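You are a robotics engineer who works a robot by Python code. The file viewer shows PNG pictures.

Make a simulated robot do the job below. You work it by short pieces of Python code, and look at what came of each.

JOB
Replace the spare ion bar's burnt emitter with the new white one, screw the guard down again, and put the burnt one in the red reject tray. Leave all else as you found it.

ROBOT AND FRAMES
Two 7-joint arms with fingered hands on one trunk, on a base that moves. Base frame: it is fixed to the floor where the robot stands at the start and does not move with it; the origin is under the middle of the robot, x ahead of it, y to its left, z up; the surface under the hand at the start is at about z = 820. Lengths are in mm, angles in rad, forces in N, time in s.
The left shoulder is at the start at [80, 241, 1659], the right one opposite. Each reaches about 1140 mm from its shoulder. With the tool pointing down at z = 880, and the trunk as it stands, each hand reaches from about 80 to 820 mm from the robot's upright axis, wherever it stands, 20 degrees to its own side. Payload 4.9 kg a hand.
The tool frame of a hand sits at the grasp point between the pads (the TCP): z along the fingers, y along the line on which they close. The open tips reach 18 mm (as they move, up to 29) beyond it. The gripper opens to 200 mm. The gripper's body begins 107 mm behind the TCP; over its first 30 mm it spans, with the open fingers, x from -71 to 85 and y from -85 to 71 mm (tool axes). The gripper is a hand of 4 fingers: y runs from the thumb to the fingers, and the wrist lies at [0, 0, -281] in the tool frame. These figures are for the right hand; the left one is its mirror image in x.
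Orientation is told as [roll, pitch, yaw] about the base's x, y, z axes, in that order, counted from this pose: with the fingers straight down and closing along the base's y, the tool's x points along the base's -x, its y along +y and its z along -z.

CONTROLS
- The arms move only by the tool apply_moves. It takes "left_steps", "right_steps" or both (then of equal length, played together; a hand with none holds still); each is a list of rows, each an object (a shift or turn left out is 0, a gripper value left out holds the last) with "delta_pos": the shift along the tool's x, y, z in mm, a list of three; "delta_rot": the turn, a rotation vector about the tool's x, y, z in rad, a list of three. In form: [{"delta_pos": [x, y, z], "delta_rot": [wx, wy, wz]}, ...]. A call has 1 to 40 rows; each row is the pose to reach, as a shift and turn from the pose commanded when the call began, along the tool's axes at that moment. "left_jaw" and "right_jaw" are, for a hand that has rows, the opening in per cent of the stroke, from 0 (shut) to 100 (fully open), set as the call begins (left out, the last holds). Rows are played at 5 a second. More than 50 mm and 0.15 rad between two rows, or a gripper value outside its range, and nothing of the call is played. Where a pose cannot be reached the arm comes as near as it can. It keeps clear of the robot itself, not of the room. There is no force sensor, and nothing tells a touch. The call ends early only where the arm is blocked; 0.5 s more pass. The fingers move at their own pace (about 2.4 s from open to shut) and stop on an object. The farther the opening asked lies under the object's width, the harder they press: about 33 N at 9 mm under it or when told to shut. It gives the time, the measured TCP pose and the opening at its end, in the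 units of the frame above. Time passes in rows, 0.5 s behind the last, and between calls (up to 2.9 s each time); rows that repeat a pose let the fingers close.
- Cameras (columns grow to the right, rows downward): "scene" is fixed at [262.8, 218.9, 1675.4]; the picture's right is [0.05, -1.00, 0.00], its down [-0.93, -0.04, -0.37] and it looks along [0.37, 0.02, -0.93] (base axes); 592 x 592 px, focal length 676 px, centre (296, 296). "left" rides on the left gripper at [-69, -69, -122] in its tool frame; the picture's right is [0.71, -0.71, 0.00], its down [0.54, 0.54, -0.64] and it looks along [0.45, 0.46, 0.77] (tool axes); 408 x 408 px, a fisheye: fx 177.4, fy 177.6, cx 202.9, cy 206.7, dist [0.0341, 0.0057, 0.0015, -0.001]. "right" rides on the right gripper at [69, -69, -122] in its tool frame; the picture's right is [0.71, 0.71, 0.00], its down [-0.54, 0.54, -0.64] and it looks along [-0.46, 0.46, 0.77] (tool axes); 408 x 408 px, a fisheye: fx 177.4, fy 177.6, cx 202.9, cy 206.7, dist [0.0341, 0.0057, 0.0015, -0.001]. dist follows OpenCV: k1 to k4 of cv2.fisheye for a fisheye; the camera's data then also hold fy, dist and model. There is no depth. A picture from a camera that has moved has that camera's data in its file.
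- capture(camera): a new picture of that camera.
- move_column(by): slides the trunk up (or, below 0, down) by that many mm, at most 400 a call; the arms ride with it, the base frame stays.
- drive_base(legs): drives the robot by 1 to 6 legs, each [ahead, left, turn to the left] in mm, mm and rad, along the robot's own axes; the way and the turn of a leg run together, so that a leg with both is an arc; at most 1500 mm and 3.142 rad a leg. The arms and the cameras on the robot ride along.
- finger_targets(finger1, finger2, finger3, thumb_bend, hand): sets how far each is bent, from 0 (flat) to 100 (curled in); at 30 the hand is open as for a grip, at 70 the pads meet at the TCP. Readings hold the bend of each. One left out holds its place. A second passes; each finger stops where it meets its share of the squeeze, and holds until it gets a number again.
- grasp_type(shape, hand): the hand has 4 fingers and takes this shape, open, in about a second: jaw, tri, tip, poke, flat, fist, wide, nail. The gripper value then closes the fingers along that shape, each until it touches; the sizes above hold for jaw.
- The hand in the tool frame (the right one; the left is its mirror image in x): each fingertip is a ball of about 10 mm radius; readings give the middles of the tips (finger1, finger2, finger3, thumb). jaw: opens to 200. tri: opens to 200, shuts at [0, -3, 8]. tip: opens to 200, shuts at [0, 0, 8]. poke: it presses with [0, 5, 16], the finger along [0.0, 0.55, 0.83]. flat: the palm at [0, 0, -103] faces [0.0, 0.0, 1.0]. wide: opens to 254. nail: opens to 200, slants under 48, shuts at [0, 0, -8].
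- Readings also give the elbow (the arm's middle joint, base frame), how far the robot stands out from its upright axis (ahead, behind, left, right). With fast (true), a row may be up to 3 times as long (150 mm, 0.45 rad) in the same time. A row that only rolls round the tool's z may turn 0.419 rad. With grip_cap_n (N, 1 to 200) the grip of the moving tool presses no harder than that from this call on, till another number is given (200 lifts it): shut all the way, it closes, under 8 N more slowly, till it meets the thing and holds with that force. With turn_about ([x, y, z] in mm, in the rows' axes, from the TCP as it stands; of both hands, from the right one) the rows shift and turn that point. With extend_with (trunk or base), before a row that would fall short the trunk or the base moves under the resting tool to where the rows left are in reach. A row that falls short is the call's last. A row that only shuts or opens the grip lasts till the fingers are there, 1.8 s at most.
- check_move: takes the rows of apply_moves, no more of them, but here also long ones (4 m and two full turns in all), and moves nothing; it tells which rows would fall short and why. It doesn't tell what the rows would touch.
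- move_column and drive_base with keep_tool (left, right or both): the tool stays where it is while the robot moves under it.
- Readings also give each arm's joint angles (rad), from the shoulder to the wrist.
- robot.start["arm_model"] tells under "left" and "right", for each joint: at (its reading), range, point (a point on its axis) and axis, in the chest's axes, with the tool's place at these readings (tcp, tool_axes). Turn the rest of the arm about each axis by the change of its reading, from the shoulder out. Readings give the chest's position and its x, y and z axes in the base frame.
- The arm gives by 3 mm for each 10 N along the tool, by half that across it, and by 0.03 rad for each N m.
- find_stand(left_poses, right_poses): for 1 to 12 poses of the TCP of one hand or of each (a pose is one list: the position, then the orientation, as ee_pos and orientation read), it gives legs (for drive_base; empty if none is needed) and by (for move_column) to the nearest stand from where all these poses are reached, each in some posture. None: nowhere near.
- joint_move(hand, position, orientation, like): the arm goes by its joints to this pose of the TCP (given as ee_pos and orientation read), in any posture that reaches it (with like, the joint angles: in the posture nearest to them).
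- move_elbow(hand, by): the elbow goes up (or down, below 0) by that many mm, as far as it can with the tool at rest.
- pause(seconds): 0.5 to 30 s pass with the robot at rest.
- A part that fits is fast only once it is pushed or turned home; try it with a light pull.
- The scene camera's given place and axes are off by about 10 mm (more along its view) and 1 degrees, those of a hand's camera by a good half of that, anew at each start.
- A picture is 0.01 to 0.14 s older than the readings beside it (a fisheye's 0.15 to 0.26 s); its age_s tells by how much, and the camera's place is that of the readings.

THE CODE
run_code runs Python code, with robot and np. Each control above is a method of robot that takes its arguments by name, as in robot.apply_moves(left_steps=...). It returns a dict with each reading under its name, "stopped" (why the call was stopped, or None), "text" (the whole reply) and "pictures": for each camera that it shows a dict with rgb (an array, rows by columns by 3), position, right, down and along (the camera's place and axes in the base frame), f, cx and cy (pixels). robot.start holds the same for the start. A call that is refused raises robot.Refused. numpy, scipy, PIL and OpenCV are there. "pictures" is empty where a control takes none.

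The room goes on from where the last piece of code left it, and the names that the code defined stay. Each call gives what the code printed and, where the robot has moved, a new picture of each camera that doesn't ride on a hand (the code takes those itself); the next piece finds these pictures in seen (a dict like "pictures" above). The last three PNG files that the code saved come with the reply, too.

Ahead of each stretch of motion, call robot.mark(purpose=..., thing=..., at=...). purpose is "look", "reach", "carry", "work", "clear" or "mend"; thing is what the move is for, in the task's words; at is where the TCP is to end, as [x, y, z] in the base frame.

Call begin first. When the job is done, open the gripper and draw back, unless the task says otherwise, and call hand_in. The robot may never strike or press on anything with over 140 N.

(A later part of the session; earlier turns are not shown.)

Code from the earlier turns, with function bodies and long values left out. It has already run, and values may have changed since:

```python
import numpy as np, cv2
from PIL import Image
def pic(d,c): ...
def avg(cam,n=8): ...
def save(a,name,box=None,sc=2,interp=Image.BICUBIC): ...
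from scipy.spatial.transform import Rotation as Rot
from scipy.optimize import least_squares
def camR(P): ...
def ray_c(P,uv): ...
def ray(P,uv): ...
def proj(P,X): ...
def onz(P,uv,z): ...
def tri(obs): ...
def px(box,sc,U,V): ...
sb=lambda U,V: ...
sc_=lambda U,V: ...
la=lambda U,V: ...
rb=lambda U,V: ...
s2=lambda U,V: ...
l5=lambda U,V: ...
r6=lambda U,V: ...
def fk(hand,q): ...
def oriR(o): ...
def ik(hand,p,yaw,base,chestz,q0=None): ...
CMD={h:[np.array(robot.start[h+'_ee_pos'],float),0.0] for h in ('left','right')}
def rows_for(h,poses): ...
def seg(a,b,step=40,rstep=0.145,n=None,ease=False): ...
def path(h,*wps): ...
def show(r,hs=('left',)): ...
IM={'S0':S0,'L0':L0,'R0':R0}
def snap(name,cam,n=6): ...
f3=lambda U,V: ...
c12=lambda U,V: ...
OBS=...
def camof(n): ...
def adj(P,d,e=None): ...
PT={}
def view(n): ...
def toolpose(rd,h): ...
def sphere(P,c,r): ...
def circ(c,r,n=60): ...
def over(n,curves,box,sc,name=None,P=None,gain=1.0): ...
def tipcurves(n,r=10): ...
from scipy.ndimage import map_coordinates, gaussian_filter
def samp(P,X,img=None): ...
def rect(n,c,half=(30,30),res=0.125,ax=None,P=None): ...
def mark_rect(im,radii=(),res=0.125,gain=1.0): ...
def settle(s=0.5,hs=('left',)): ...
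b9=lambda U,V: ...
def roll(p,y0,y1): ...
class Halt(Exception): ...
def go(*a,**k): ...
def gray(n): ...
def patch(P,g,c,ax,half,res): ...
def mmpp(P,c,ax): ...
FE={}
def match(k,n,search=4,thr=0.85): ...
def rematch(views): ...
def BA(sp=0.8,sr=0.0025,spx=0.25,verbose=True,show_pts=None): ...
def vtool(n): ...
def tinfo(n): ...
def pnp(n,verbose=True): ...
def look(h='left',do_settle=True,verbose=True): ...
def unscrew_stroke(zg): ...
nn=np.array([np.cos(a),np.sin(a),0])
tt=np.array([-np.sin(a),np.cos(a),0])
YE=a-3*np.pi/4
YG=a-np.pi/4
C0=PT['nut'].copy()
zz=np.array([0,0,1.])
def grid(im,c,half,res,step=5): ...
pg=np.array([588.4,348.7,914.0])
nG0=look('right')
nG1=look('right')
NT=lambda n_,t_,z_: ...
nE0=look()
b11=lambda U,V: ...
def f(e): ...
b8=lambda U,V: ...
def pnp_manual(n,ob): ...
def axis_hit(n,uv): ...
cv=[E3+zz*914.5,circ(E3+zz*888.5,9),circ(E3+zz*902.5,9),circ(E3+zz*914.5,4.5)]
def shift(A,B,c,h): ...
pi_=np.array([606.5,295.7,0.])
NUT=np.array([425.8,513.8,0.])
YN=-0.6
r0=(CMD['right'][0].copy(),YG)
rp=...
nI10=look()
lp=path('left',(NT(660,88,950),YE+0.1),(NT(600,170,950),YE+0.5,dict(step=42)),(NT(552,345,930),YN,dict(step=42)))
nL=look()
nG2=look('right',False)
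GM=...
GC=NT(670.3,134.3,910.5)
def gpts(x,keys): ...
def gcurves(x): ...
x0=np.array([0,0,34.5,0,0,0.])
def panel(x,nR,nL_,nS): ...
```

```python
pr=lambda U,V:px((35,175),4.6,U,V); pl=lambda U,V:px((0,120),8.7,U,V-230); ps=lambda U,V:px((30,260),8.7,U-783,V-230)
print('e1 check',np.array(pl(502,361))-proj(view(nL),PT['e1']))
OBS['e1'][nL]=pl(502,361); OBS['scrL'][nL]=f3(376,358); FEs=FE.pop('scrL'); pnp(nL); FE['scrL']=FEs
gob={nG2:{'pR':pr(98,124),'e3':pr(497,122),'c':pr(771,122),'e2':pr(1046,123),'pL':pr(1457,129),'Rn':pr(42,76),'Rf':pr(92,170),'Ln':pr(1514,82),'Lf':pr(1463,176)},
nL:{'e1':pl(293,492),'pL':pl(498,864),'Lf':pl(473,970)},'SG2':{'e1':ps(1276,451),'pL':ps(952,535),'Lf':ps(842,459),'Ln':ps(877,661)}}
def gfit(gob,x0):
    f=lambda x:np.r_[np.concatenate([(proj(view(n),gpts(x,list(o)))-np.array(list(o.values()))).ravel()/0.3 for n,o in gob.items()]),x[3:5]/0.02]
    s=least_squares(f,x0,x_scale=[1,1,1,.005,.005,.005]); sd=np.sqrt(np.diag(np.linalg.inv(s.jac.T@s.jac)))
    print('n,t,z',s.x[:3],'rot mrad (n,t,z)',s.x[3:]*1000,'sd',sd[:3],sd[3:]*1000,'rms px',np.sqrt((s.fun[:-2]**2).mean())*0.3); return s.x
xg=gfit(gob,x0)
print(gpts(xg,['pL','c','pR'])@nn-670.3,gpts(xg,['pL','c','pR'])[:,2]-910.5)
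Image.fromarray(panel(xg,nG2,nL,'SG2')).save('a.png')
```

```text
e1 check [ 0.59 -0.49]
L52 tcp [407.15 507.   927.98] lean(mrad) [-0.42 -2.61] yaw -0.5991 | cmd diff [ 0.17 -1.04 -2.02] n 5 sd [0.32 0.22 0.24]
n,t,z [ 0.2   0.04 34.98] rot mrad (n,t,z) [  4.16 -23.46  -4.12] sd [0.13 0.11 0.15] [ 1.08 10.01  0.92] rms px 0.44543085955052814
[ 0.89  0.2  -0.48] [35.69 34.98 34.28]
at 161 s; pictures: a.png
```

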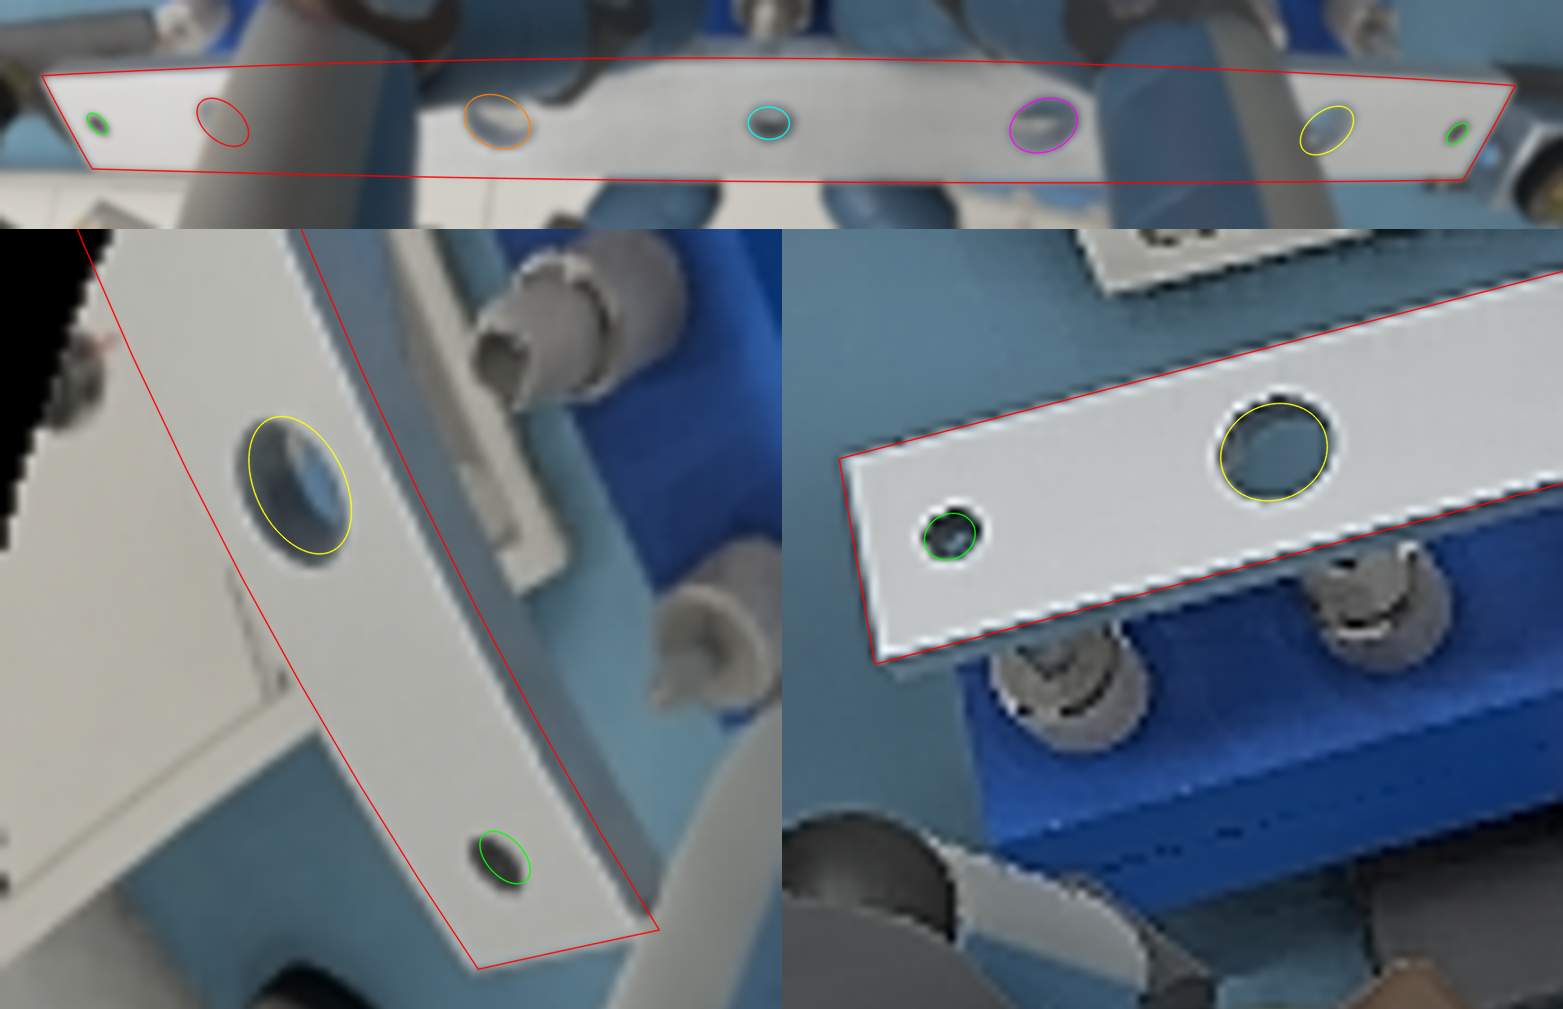

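```python
robot.mark(purpose='carry',thing='guard',at=[588.3,348.6,911])
pg2=np.r_[pg[:2]-0.2*nn[:2],0]; YG2=YG+0.004
r=go(right=[(pg2+zz*z,YG2) for z in (944,940.5,937.5,934.5,931)])
nG3=look('right'); nL2=look('left',False); SG3=snap('SG3','scene')
x1=np.array([0,0,vtool(nG3)[0][2]-910.6,0,0,0.])
Image.fromarray(panel(x1,nG3,nL2,'SG3')).save('a.png')
```

```text
right t 162.9 pos [588.9, 348.9, 929.3] ori [-0.007, 0.001, -0.444] err [ 0.69  0.27 -1.7 ] dyaw 0.001 open 51.8 
   q [-0.346, 0.431, -0.159, 1.107, 0.065, -1.536, -0.29] tips [[30.3, 0.4, 6.6], [-0.8, 29.8, 6.3], [-29.7, 1.3, 5.8], [0.1, -30.8, 6.4]] bend [63.0, 63.0, 63.0, 60.0]
R54 tcp [587.99 347.88 929.22] lean(mrad) [-1.84  0.57] yaw -0.4415 | cmd diff [-0.22 -0.76 -1.78] n 10 sd [0.26 0.26 0.27]
L55 tcp [407.17 506.95 927.42] lean(mrad) [ 0.12 -1.  ] yaw -0.6014 | cmd diff [ 0.19 -1.09 -2.58] n 4 sd [0.34 0.31 0.31]
at 163 s; pictures: scene, a.png
```

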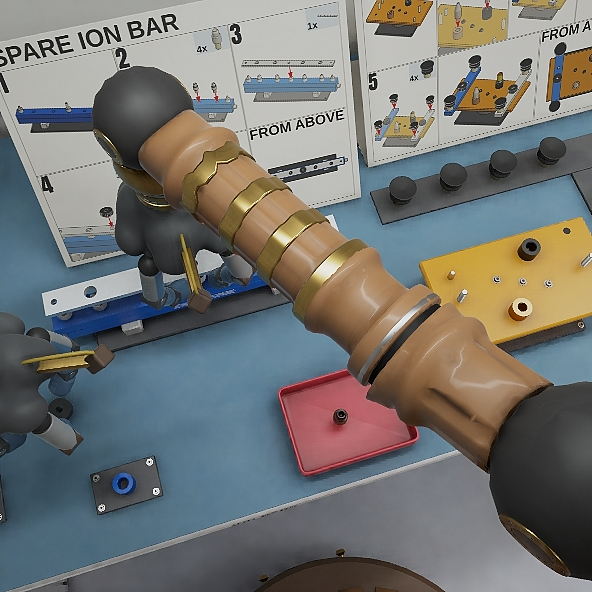

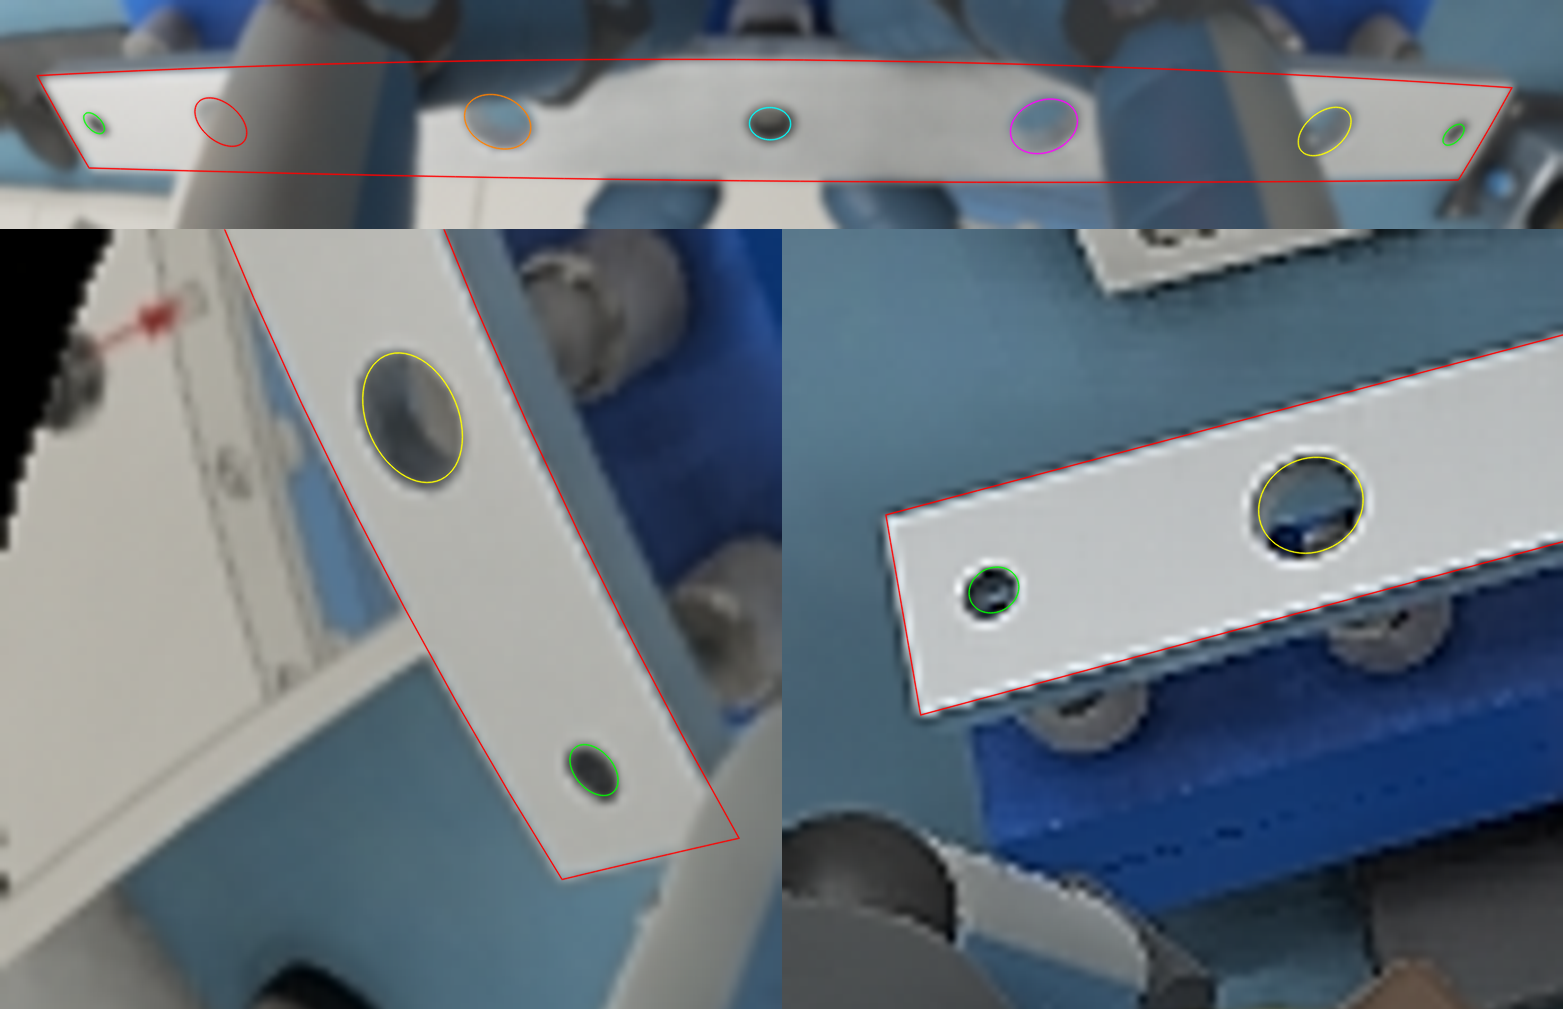

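```python
YG2=YG+0.003
r=go(right=[(pg2+zz*z,YG2) for z in (927,924,921,918,915,912,909)])
nG4=look('right'); nL3=look('left',False); SG4=snap('SG4','scene')
x1=np.zeros(6)
a=over(nG4,gcurves(x1),(35,175,375,225),4.6); b=over(nL3,gcurves(x1),(10,110,100,205),8.7)[:780]; c=over('SG4',gcurves(x1),(30,260,120,355),8.7)[:780]
w=min(a.shape[1],b.shape[1]+c.shape[1]); Image.fromarray(np.vstack([a[:,:w],np.hstack([b,c])[:,:w]])).save('a.png')
```

```text
right t 165.3 pos [588.7, 349.7, 911.2] ori [-0.005, 0.001, -0.444] err [0.49 1.07 2.2 ] dyaw 0.002 open 52.1 
   q [-0.349, 0.443, -0.159, 1.042, 0.066, -1.482, -0.291] tips [[31.0, -0.1, 6.0], [-1.3, 29.6, 4.8], [-30.1, -0.1, 5.4], [0.1, -30.8, 6.4]] bend [63.0, 63.0, 63.0, 60.0]
R56 tcp [588.64 349.2  911.37] lean(mrad) [3.23 3.53] yaw -0.4462 | cmd diff [0.43 0.57 2.37] n 7 sd [0.26 0.31 0.28]
L57 tcp [406.8  506.92 927.29] lean(mrad) [-1.1  -1.03] yaw -0.6013 | cmd diff [-0.18 -1.12 -2.71] n 4 sd [0.33 0.31 0.32]
at 166 s; pictures: scene, a.png
```

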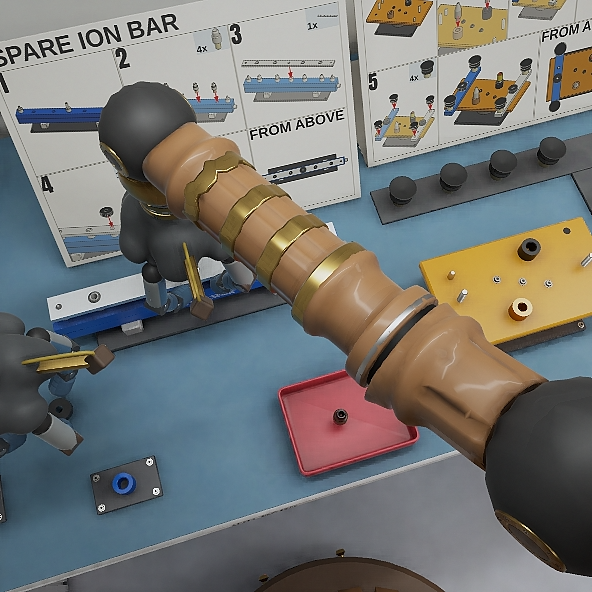

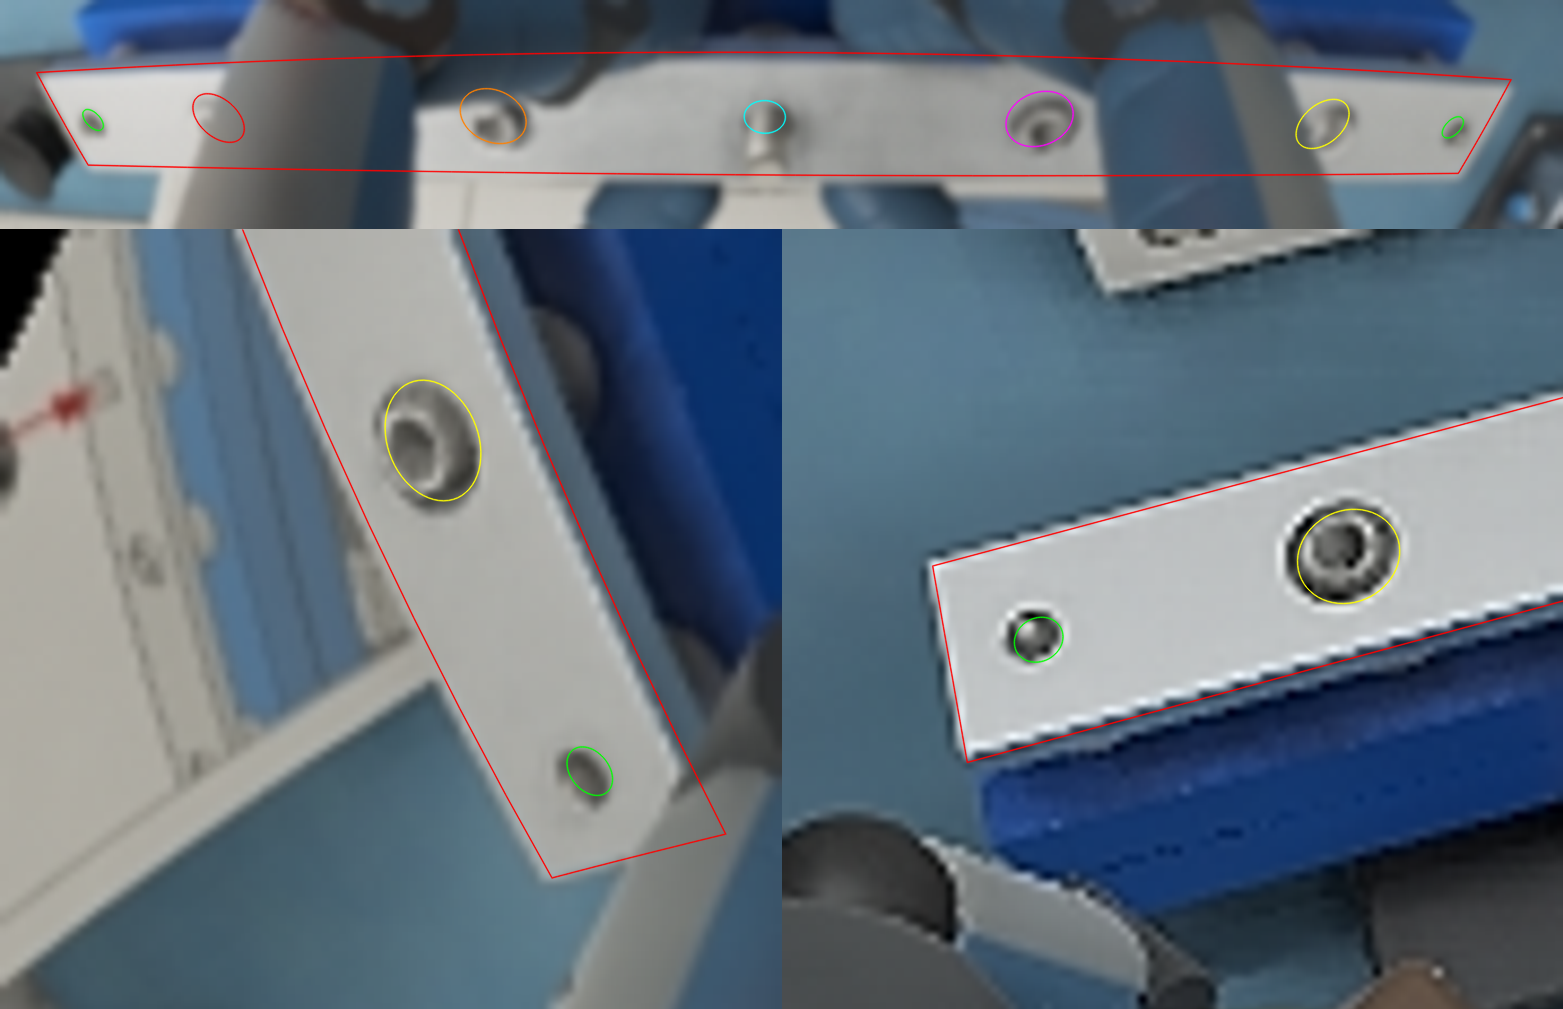

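```python
robot.mark(purpose='clear',thing='guard',at=NT(610,-235,1030).tolist())
r=go(right=[(pg2+zz*z,YG2) for z in (912,913,922,945)],right_jaw=35,quiet=True)
robot.mark(purpose='reach',thing='thumb nut of the guard',at=[425.8,513.8,840])
rp=path('right',(NT(665,115,978),YG),(NT(650,60,1005),YG,dict(step=45)),(NT(610,-235,1030),YG,dict(step=45)))
lp=path('left',(NUT+zz*885,YN,dict(n=4)),(NUT+zz*866,YN,dict(n=2)))
r=go(left=lp,right=rp)
nN0=look(); SG5=snap('SG5','scene')
Image.fromarray(np.vstack([over(k,[],(40,215,350,345),5) for k in ('S0','SG5')])).save('a.png')
over(nN0,[circ(NUT+zz*836.6,14.6),NUT+zz*836.6],(140,120,260,240),9,'b.png',gain=1.3)
for c in ((49,297),(333,223),(58.5,306.3),(326.5,233.8),(52,321)): print(c,shift(IM['S0']['rgb'],IM['SG5']['rgb'],c,4))
```

```text
left t 170.2 pos [425.8, 512.8, 865.1] ori [0.002, 0.0, -0.6] err [ 0.  -1.  -0.9] dyaw 0.0 open 47.0 
   q [-1.082, 0.138, 1.227, 1.449, -0.129, -1.491, 0.49] tips [[-32.4, 0.5, 7.7], [-0.2, 31.9, 7.3], [32.5, 0.8, 9.0], [-0.4, -31.9, 8.2]] bend [61.0, 61.0, 61.0, 60.0]
right t 170.2 pos [654.5, -19.3, 1030.6] ori [-0.006, 0.003, -0.451] err [1.11 0.91 0.6 ] dyaw -0.002 open 70.9 
   q [0.145, 0.164, 0.047, 1.721, -0.012, -1.885, -0.963] tips [[43.7, -0.2, 7.5], [0.6, 44.9, 7.4], [-44.2, 0.2, 7.5], [0.1, -44.1, 7.5]] bend [56.0, 56.0, 56.0, 56.0]
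L58 tcp [425.36 513.39 864.72] lean(mrad) [-1.77 -3.85] yaw -0.6008 | cmd diff [-0.44 -0.41 -1.28] n 5 sd [0.19 0.16 0.25]
(49, 297) (array([-0.7, -0.2]), 0.97)
(333, 223) (array([-0.6, -0.3]), 0.95)
(58.5, 306.3) (array([-0.4, -0.3]), 0.89)
(326.5, 233.8) (array([-0.3, -0.2]), 0.92)
(52, 321) (array([-0.5, -0.4]), 0.91)
at 171 s; pictures: scene, a.png, b.png
```

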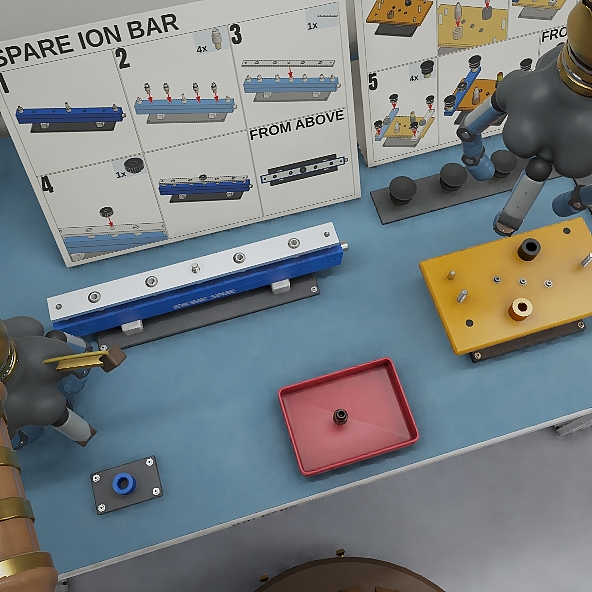

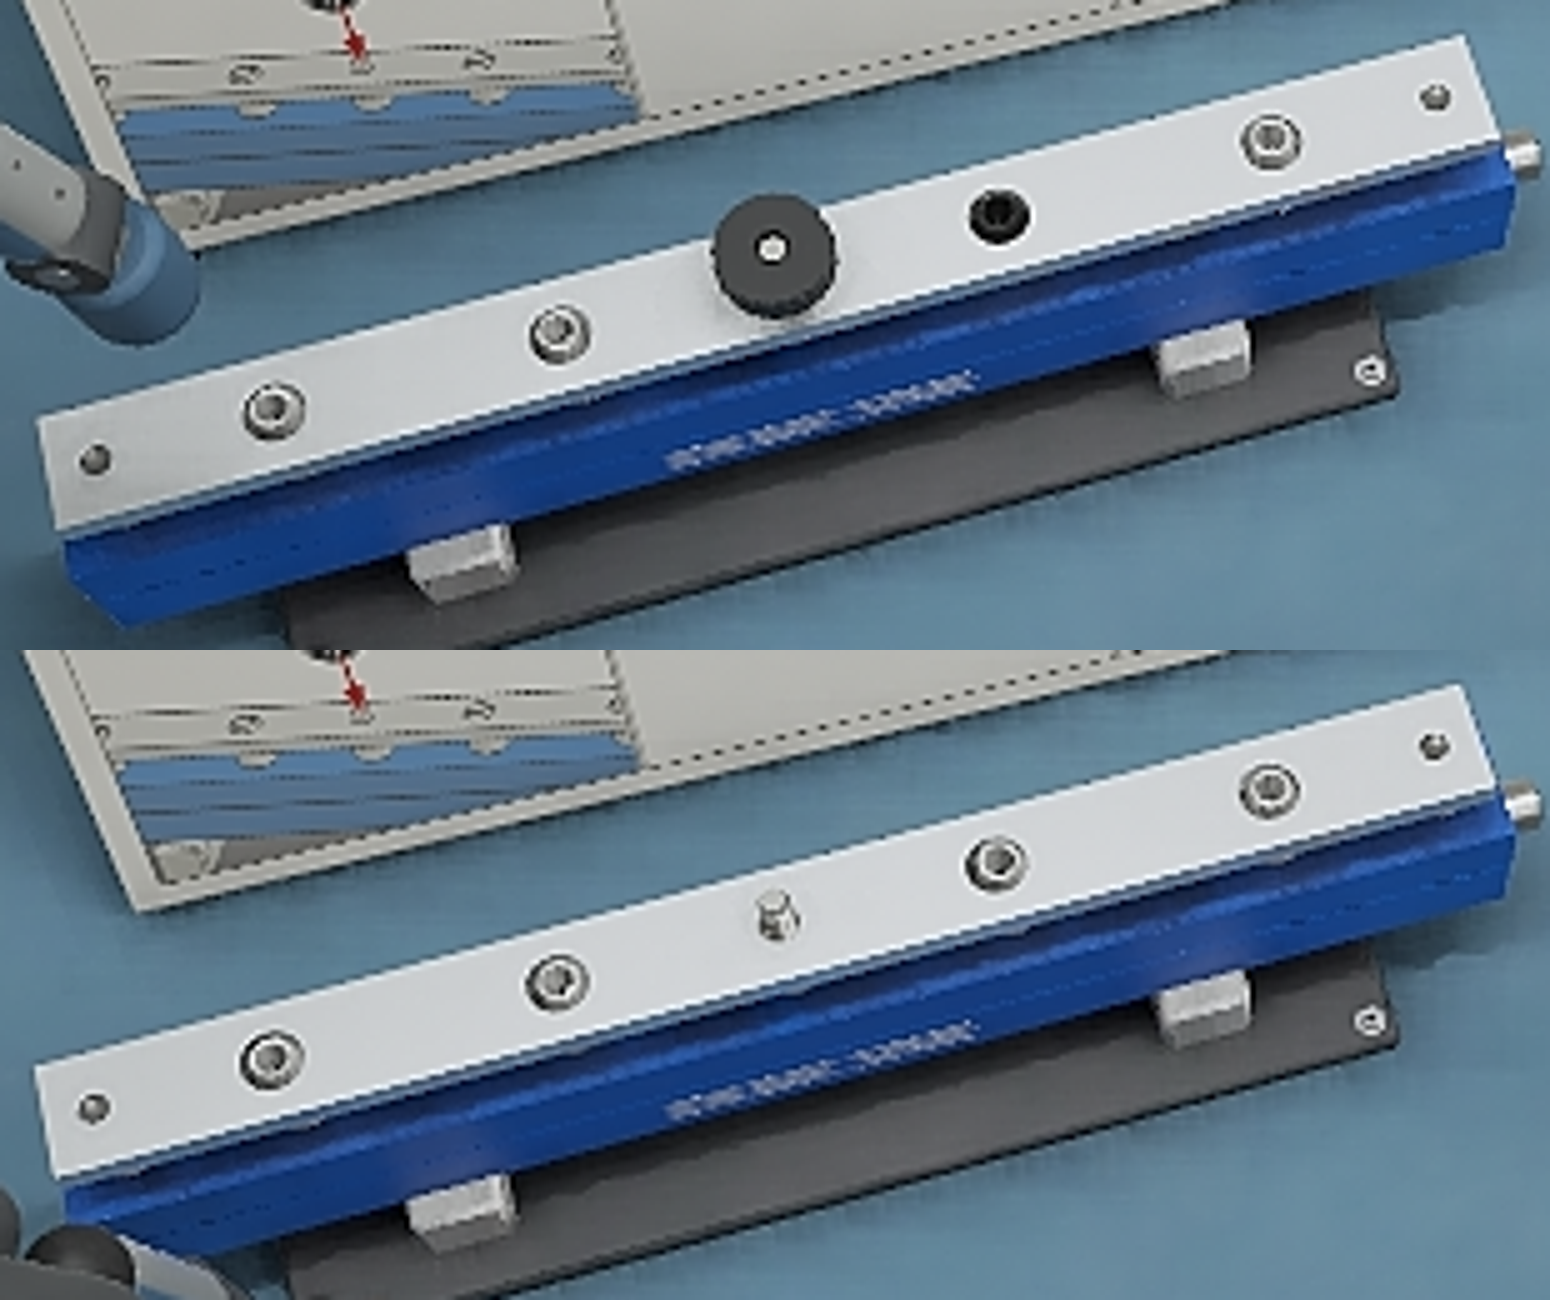

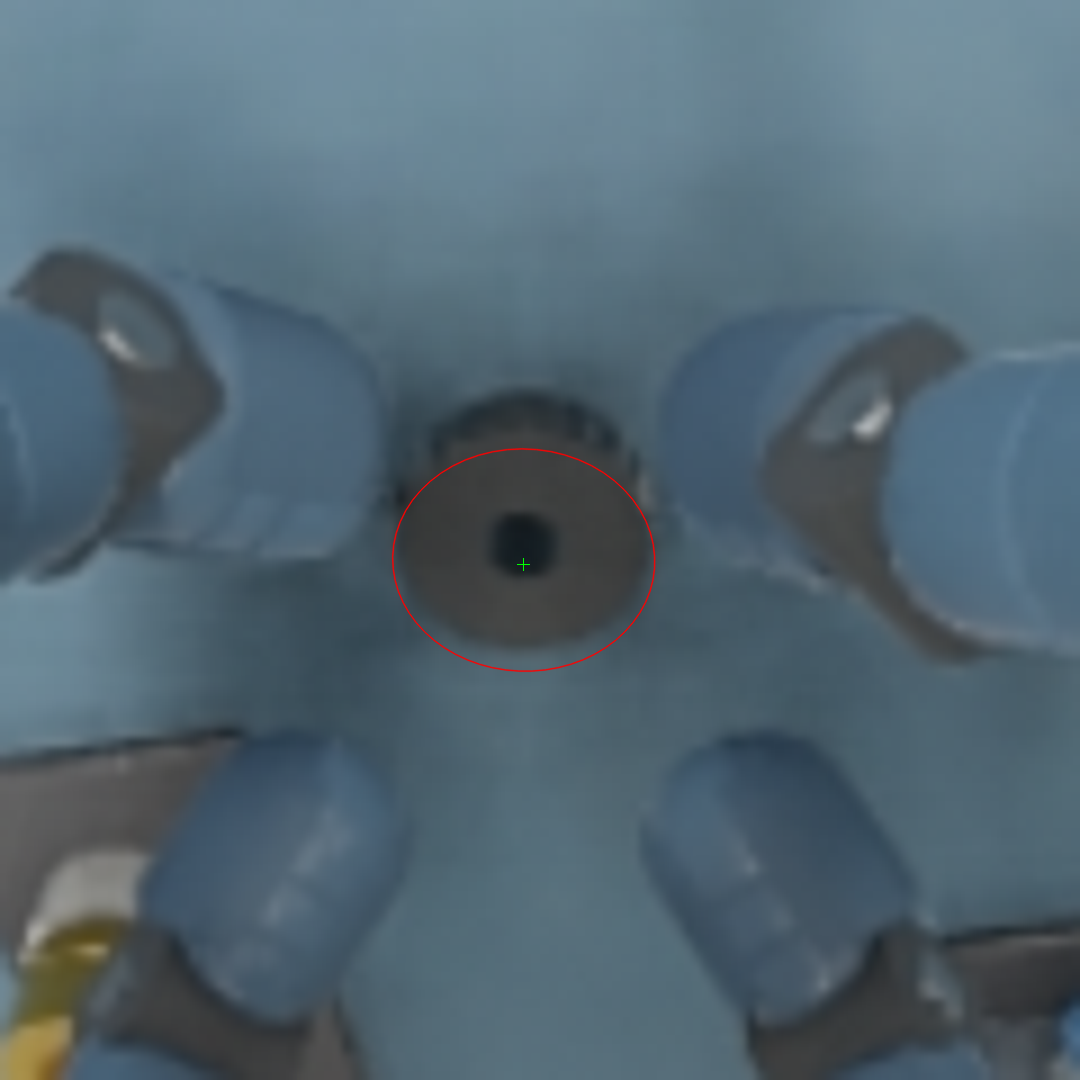

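```python
SNw=IM['SW']; g=SNw['rgb'].mean(2)
save(SNw['rgb'],'c.png',(44,395,76,427),20)
obsN=[(view(nN0),px((140,120),9,523,545)),(view('L25'),f3(580,486)),(view('L52'),f3(553,473)),(view(nE0),f3(1103,330))]
print(tri(obsN))
ims=[]
for n_ in ('L19','L23',nN0):
    c=C0+tt*135+nn*-15; c[2]=900; ims.append(grid(rect(n_,c,(50,25),res=0.1,ax=(-tt,-zz)),c,(50,25),0.1,step=2.5)[:, :])
Image.fromarray(np.vstack(ims)).save('a.png')
for im in ims:
    col=im[:,560:640].astype(float).mean((1,2)); d=np.abs(np.diff(gaussian_filter(col,3))); z=925-(np.arange(len(d))+1)*0.1
    print([round(z[(z>a)&(z<b)][d[(z>a)&(z<b)].argmax()],2) for a,b in ((907,914),(899,906),(882,886.5))])
```

```text
(array([426.11, 512.6 , 834.41]), [0.0, 0.2, 0.4, 0.2])
[np.float64(910.1), np.float64(902.6), np.float64(884.4)]
[np.float64(910.6), np.float64(903.2), np.float64(885.4)]
[np.float64(911.2), np.float64(903.9), np.float64(884.4)]
at 171 s; pictures: c.png, a.png
```

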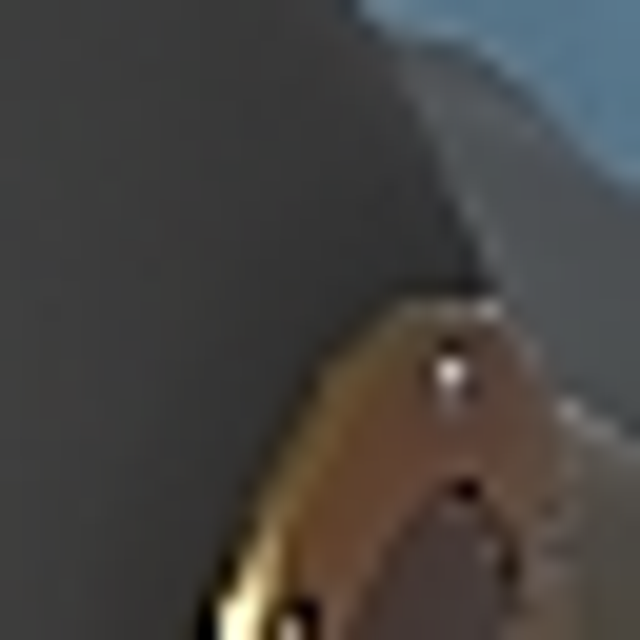

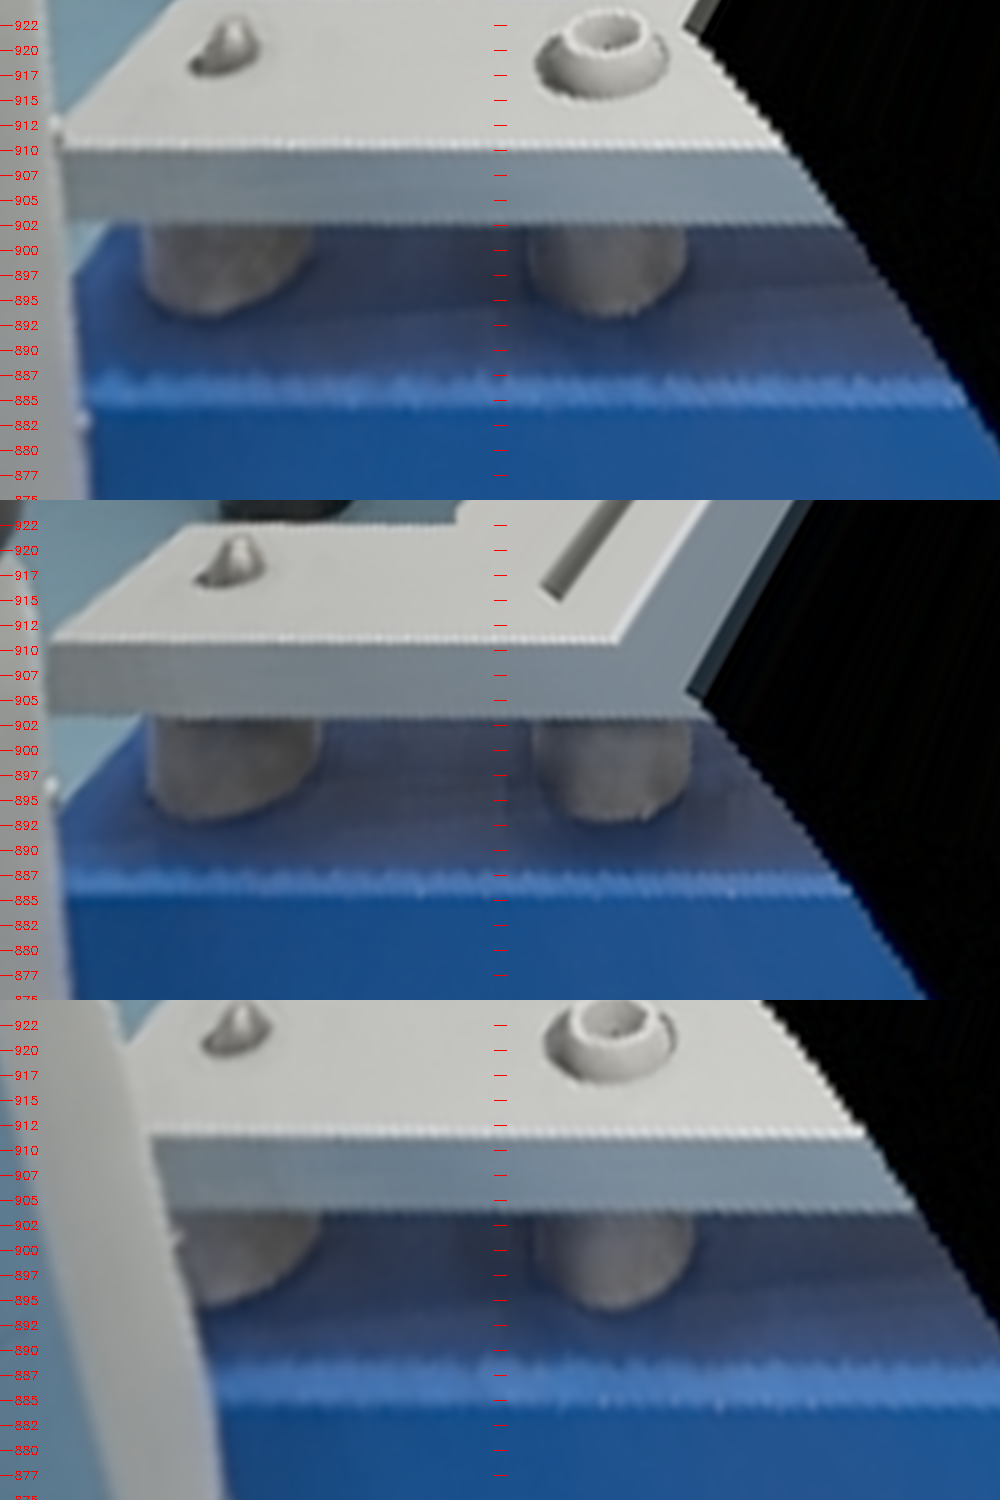

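```python
pN=np.array([426.4,513.0,840.0])
r=go(left=[(pN+zz*12,YN),(pN+zz*3,YN),(pN,YN)],quiet=True)
r=go(left=[(pN,YN)]*3,left_jaw=8,grip_cap_n=15)
nN1=look()
Image.fromarray(np.hstack([over(k,[],(155,150,245,240),8,gain=1.6) for k in ('L19',nN1)])).save('b.png')
```

```text
left t 173.1 pos [426.6, 513.9, 838.5] ori [0.002, 0.0, -0.6] err [ 0.2  0.9 -1.5] dyaw 0.0 open 26.6 
   q [-1.042, 0.157, 1.218, 1.372, -0.15, -1.422, 0.473] tips [[-20.1, -0.4, 6.9], [-0.6, 21.1, 7.1], [20.7, 0.5, 7.2], [-0.1, -21.0, 6.9]] bend [66.0, 66.0, 66.0, 64.0]
L59 tcp [425.6  513.69 837.95] lean(mrad) [-2.11 -2.36] yaw -0.6004 | cmd diff [-0.8   0.69 -2.05] n 5 sd [0.13 0.1  0.21]
at 174 s; pictures: scene, b.png
```

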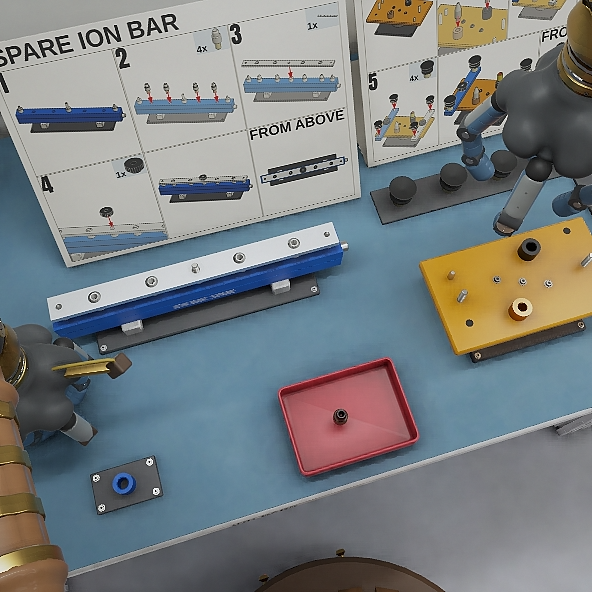

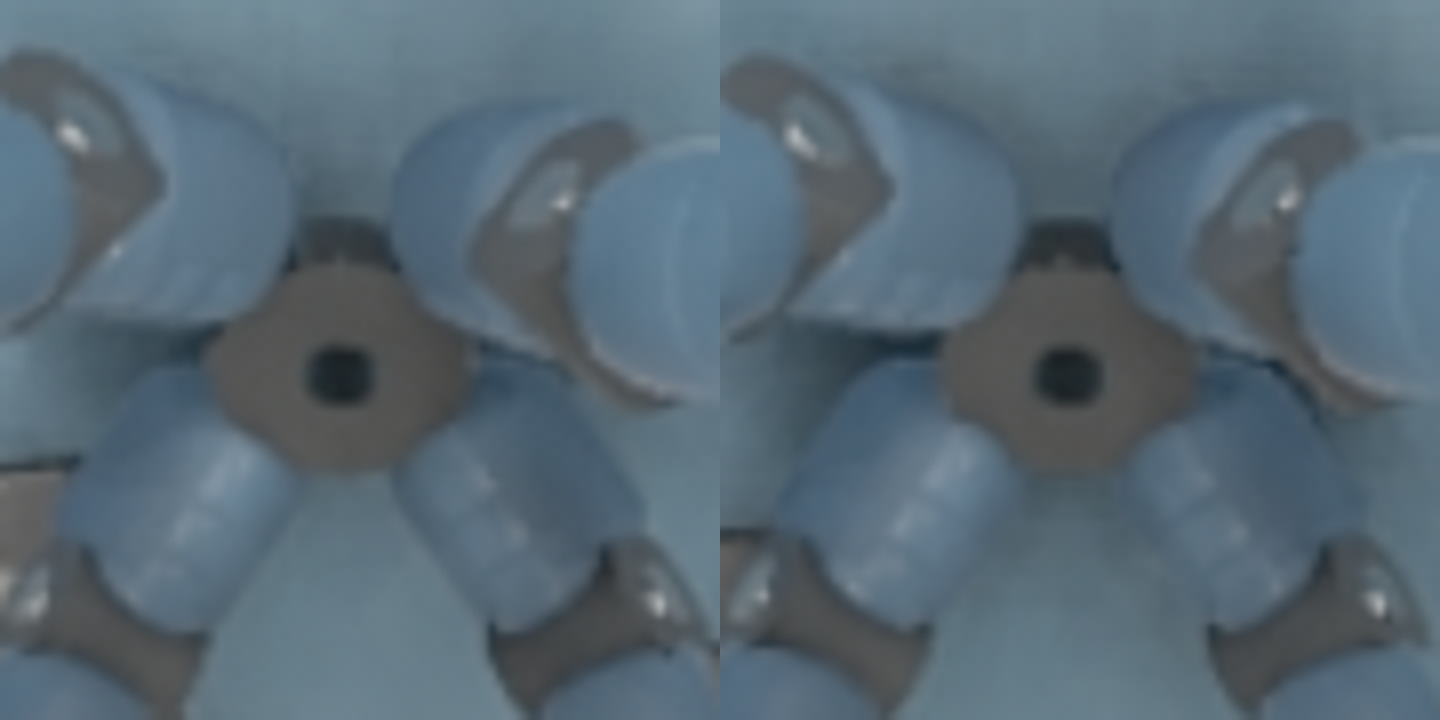

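```python
YB,YA=1.45,-4.1
ps_=np.array([588.3,348.3,0.])
robot.mark(purpose='carry',thing='thumb nut of the guard',at=[588.3,348.3,938])
lp=path('left',(pN+zz*8,YN),(pN+zz*25,YN),(pN+[2,-6,55],YN+0.05),(NT(590,290,945),YN+0.55),(NT(650,165,972),YB-0.3),(ps_+zz*960,YB,dict(n=3)),(ps_+zz*952,YB))
r=go(left=lp)
nS0=look()
ST_=PT['nut']
Image.fromarray(np.hstack([over(k,[ST_],(155,150,245,240),8,gain=1.5) for k in ('L18',nS0)])).save('b.png')
```

```text
left t 178.8 pos [587.7, 348.1, 951.9] ori [-0.003, 0.003, 1.451] err [-0.6 -0.2 -0.1] dyaw 0.001 open 26.6 
   q [-1.117, 0.726, 1.464, 1.274, -0.724, -1.414, 2.494] tips [[-20.1, -0.4, 6.9], [0.4, 19.7, 8.0], [21.1, -1.4, 6.3], [-0.1, -21.0, 6.9]] bend [66.0, 66.0, 66.0, 64.0]
L60 tcp [588.73 348.6  951.72] lean(mrad) [-2.85  4.08] yaw 1.4501 | cmd diff [ 0.43  0.3  -0.28] n 14 sd [0.14 0.14 0.2 ]
at 179 s; pictures: scene, b.png
```

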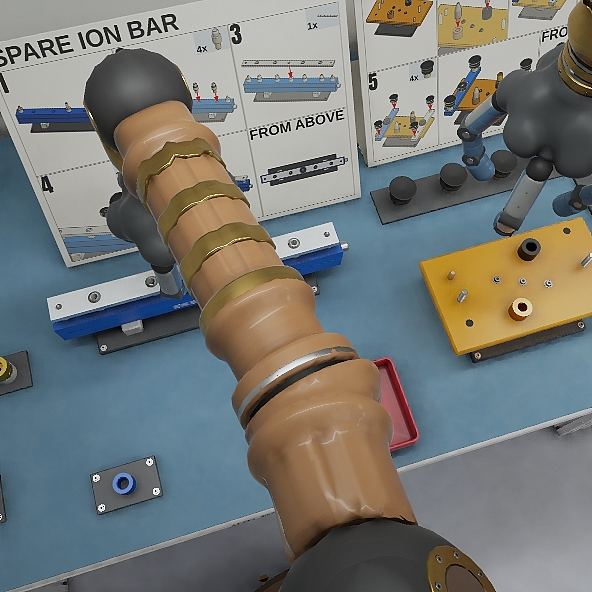

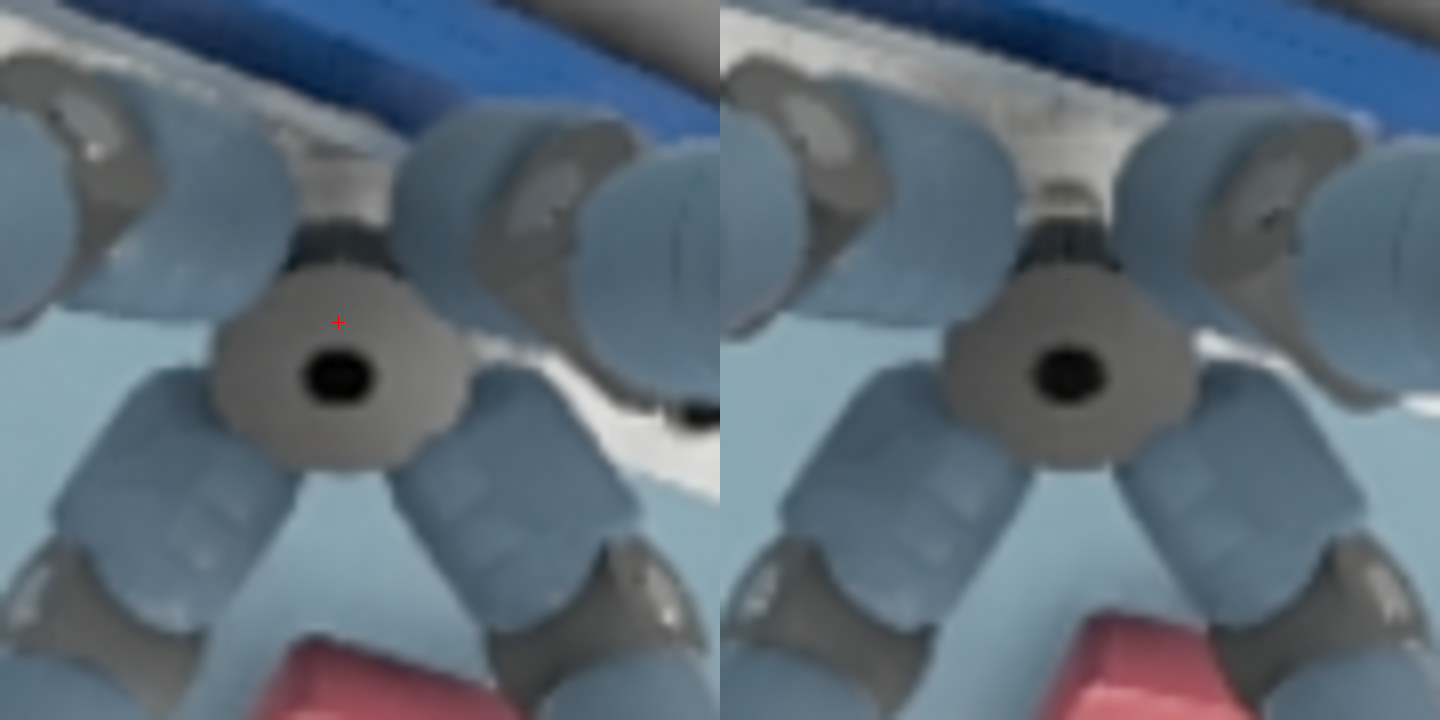

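```python
b8n=lambda U,V:px((155,150),8,U,V)
for n,uv in (('L18',b8n(340,376)),(nS0,b8n(349,374))):
    h=axis_hit(n,uv); p,R=vtool(n); print(n,'nut in tool',h,'world',p+R@h,'minus stud',(p+R@h-ST_))
cs=[circ(np.r_[ST_[:2],910.8],4.2),circ(np.r_[ST_[:2],911],3),circ(np.r_[ST_[:2],920],3)]
p,R=vtool(nS0); h=axis_hit(nS0,b8n(349,374))
over(nS0,cs+[circ(p+R@h,14.6),circ(p+R@h,3.7)],(175,160,222,215),20,'b.png',gain=1.5)
nR5=look('right',False); u=proj(view(nR5),ST_); print(u)
over(nR5,[ST_,circ(np.r_[ST_[:2],910.8],4.2)],(int(u[0])-30,int(u[1])-30,int(u[0])+30,int(u[1])+30),14,'a.png')
```

```text
L18 nut in tool [-0.46  0.42  3.81] world [588.71 348.16 938.09] minus stud [ 0.45 -0.11 11.01]
L60 nut in tool [ 0.27 -0.26  4.24] world [588.96 348.28 947.48] minus stud [ 0.71  0.01 20.4 ]
R61 tcp [ 655.08  -20.3  1029.96] lean(mrad) [4.21 4.16] yaw -0.4524 | cmd diff [ 1.69 -0.09 -0.04] n 5 sd [0.7  0.68 0.69]
[375.15 195.06]
at 179 s; pictures: b.png, a.png
```

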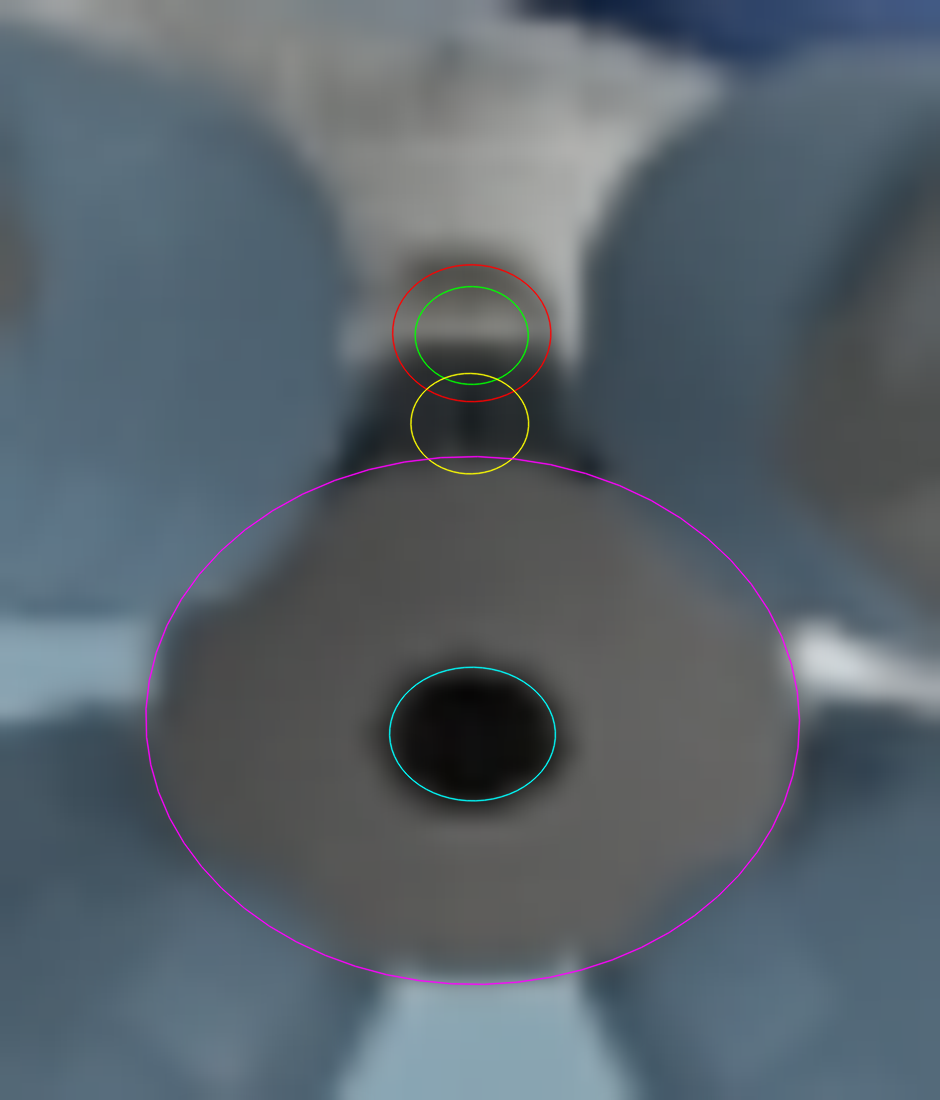

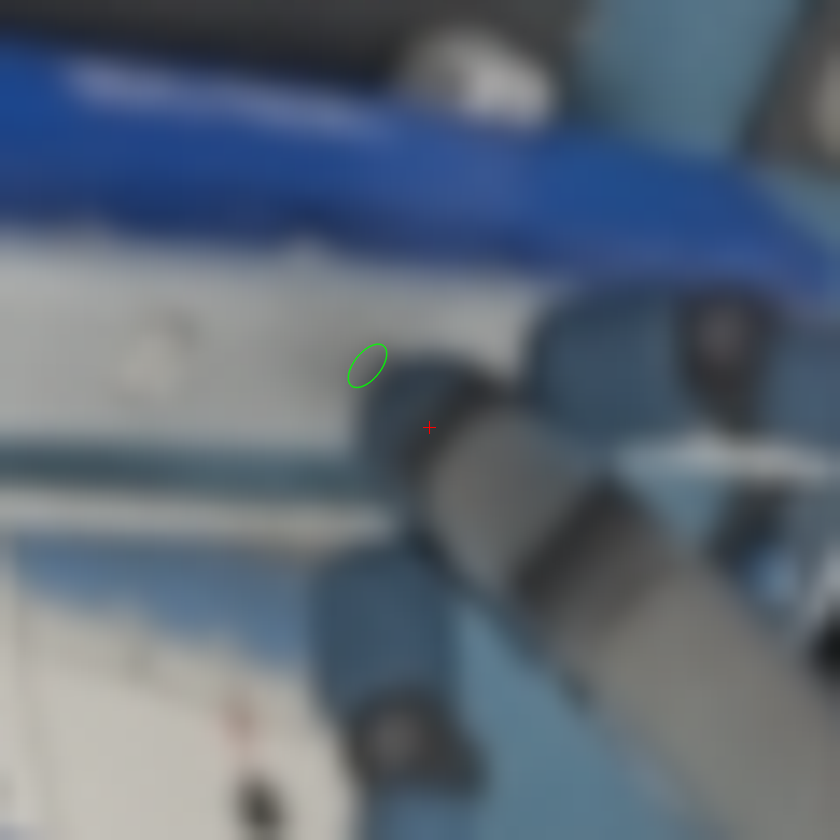

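```python
ps_=np.array([587.9,348.3,0.])
robot.mark(purpose='work',thing='thumb nut of the guard',at=[588.3,348.3,937])
r=go(left=[(ps_+zz*z,YB) for z in (949,946.5,944,941,938,935.5)])
nS1=look()
Image.fromarray(np.hstack([over(k,[ST_],(155,150,245,240),8,gain=1.5) for k in ('L17',nS1)])).save('b.png')
print(robot.check_move(left_steps=rows_for('left',roll(ps_+zz*935.5,YB,YA)))['text'])
```

```text
left t 181.0 pos [587.3, 348.6, 935.8] ori [-0.003, 0.003, 1.451] err [-0.6  0.3  0.3] dyaw 0.001 open 27.0 
   q [-1.101, 0.716, 1.464, 1.236, -0.719, -1.382, 2.503] tips [[-21.2, -1.0, 6.7], [0.4, 19.7, 8.0], [21.1, -1.4, 6.3], [-0.4, -21.3, 7.0]] bend [66.0, 67.0, 66.0, 64.0]
L62 tcp [587.3  348.56 936.08] lean(mrad) [-4.18  4.06] yaw 1.4497 | cmd diff [-0.6   0.26  0.58] n 14 sd [0.12 0.12 0.19]
every row is in reach
left fingertips at the last pose, as now bent (base frame): [[576.0, 366.0, 928.0], [571.0, 337.0, 928.0], [600.0, 332.0, 929.0], [605.0, 361.0, 929.0]]
at 182 s; pictures: scene, b.png
```

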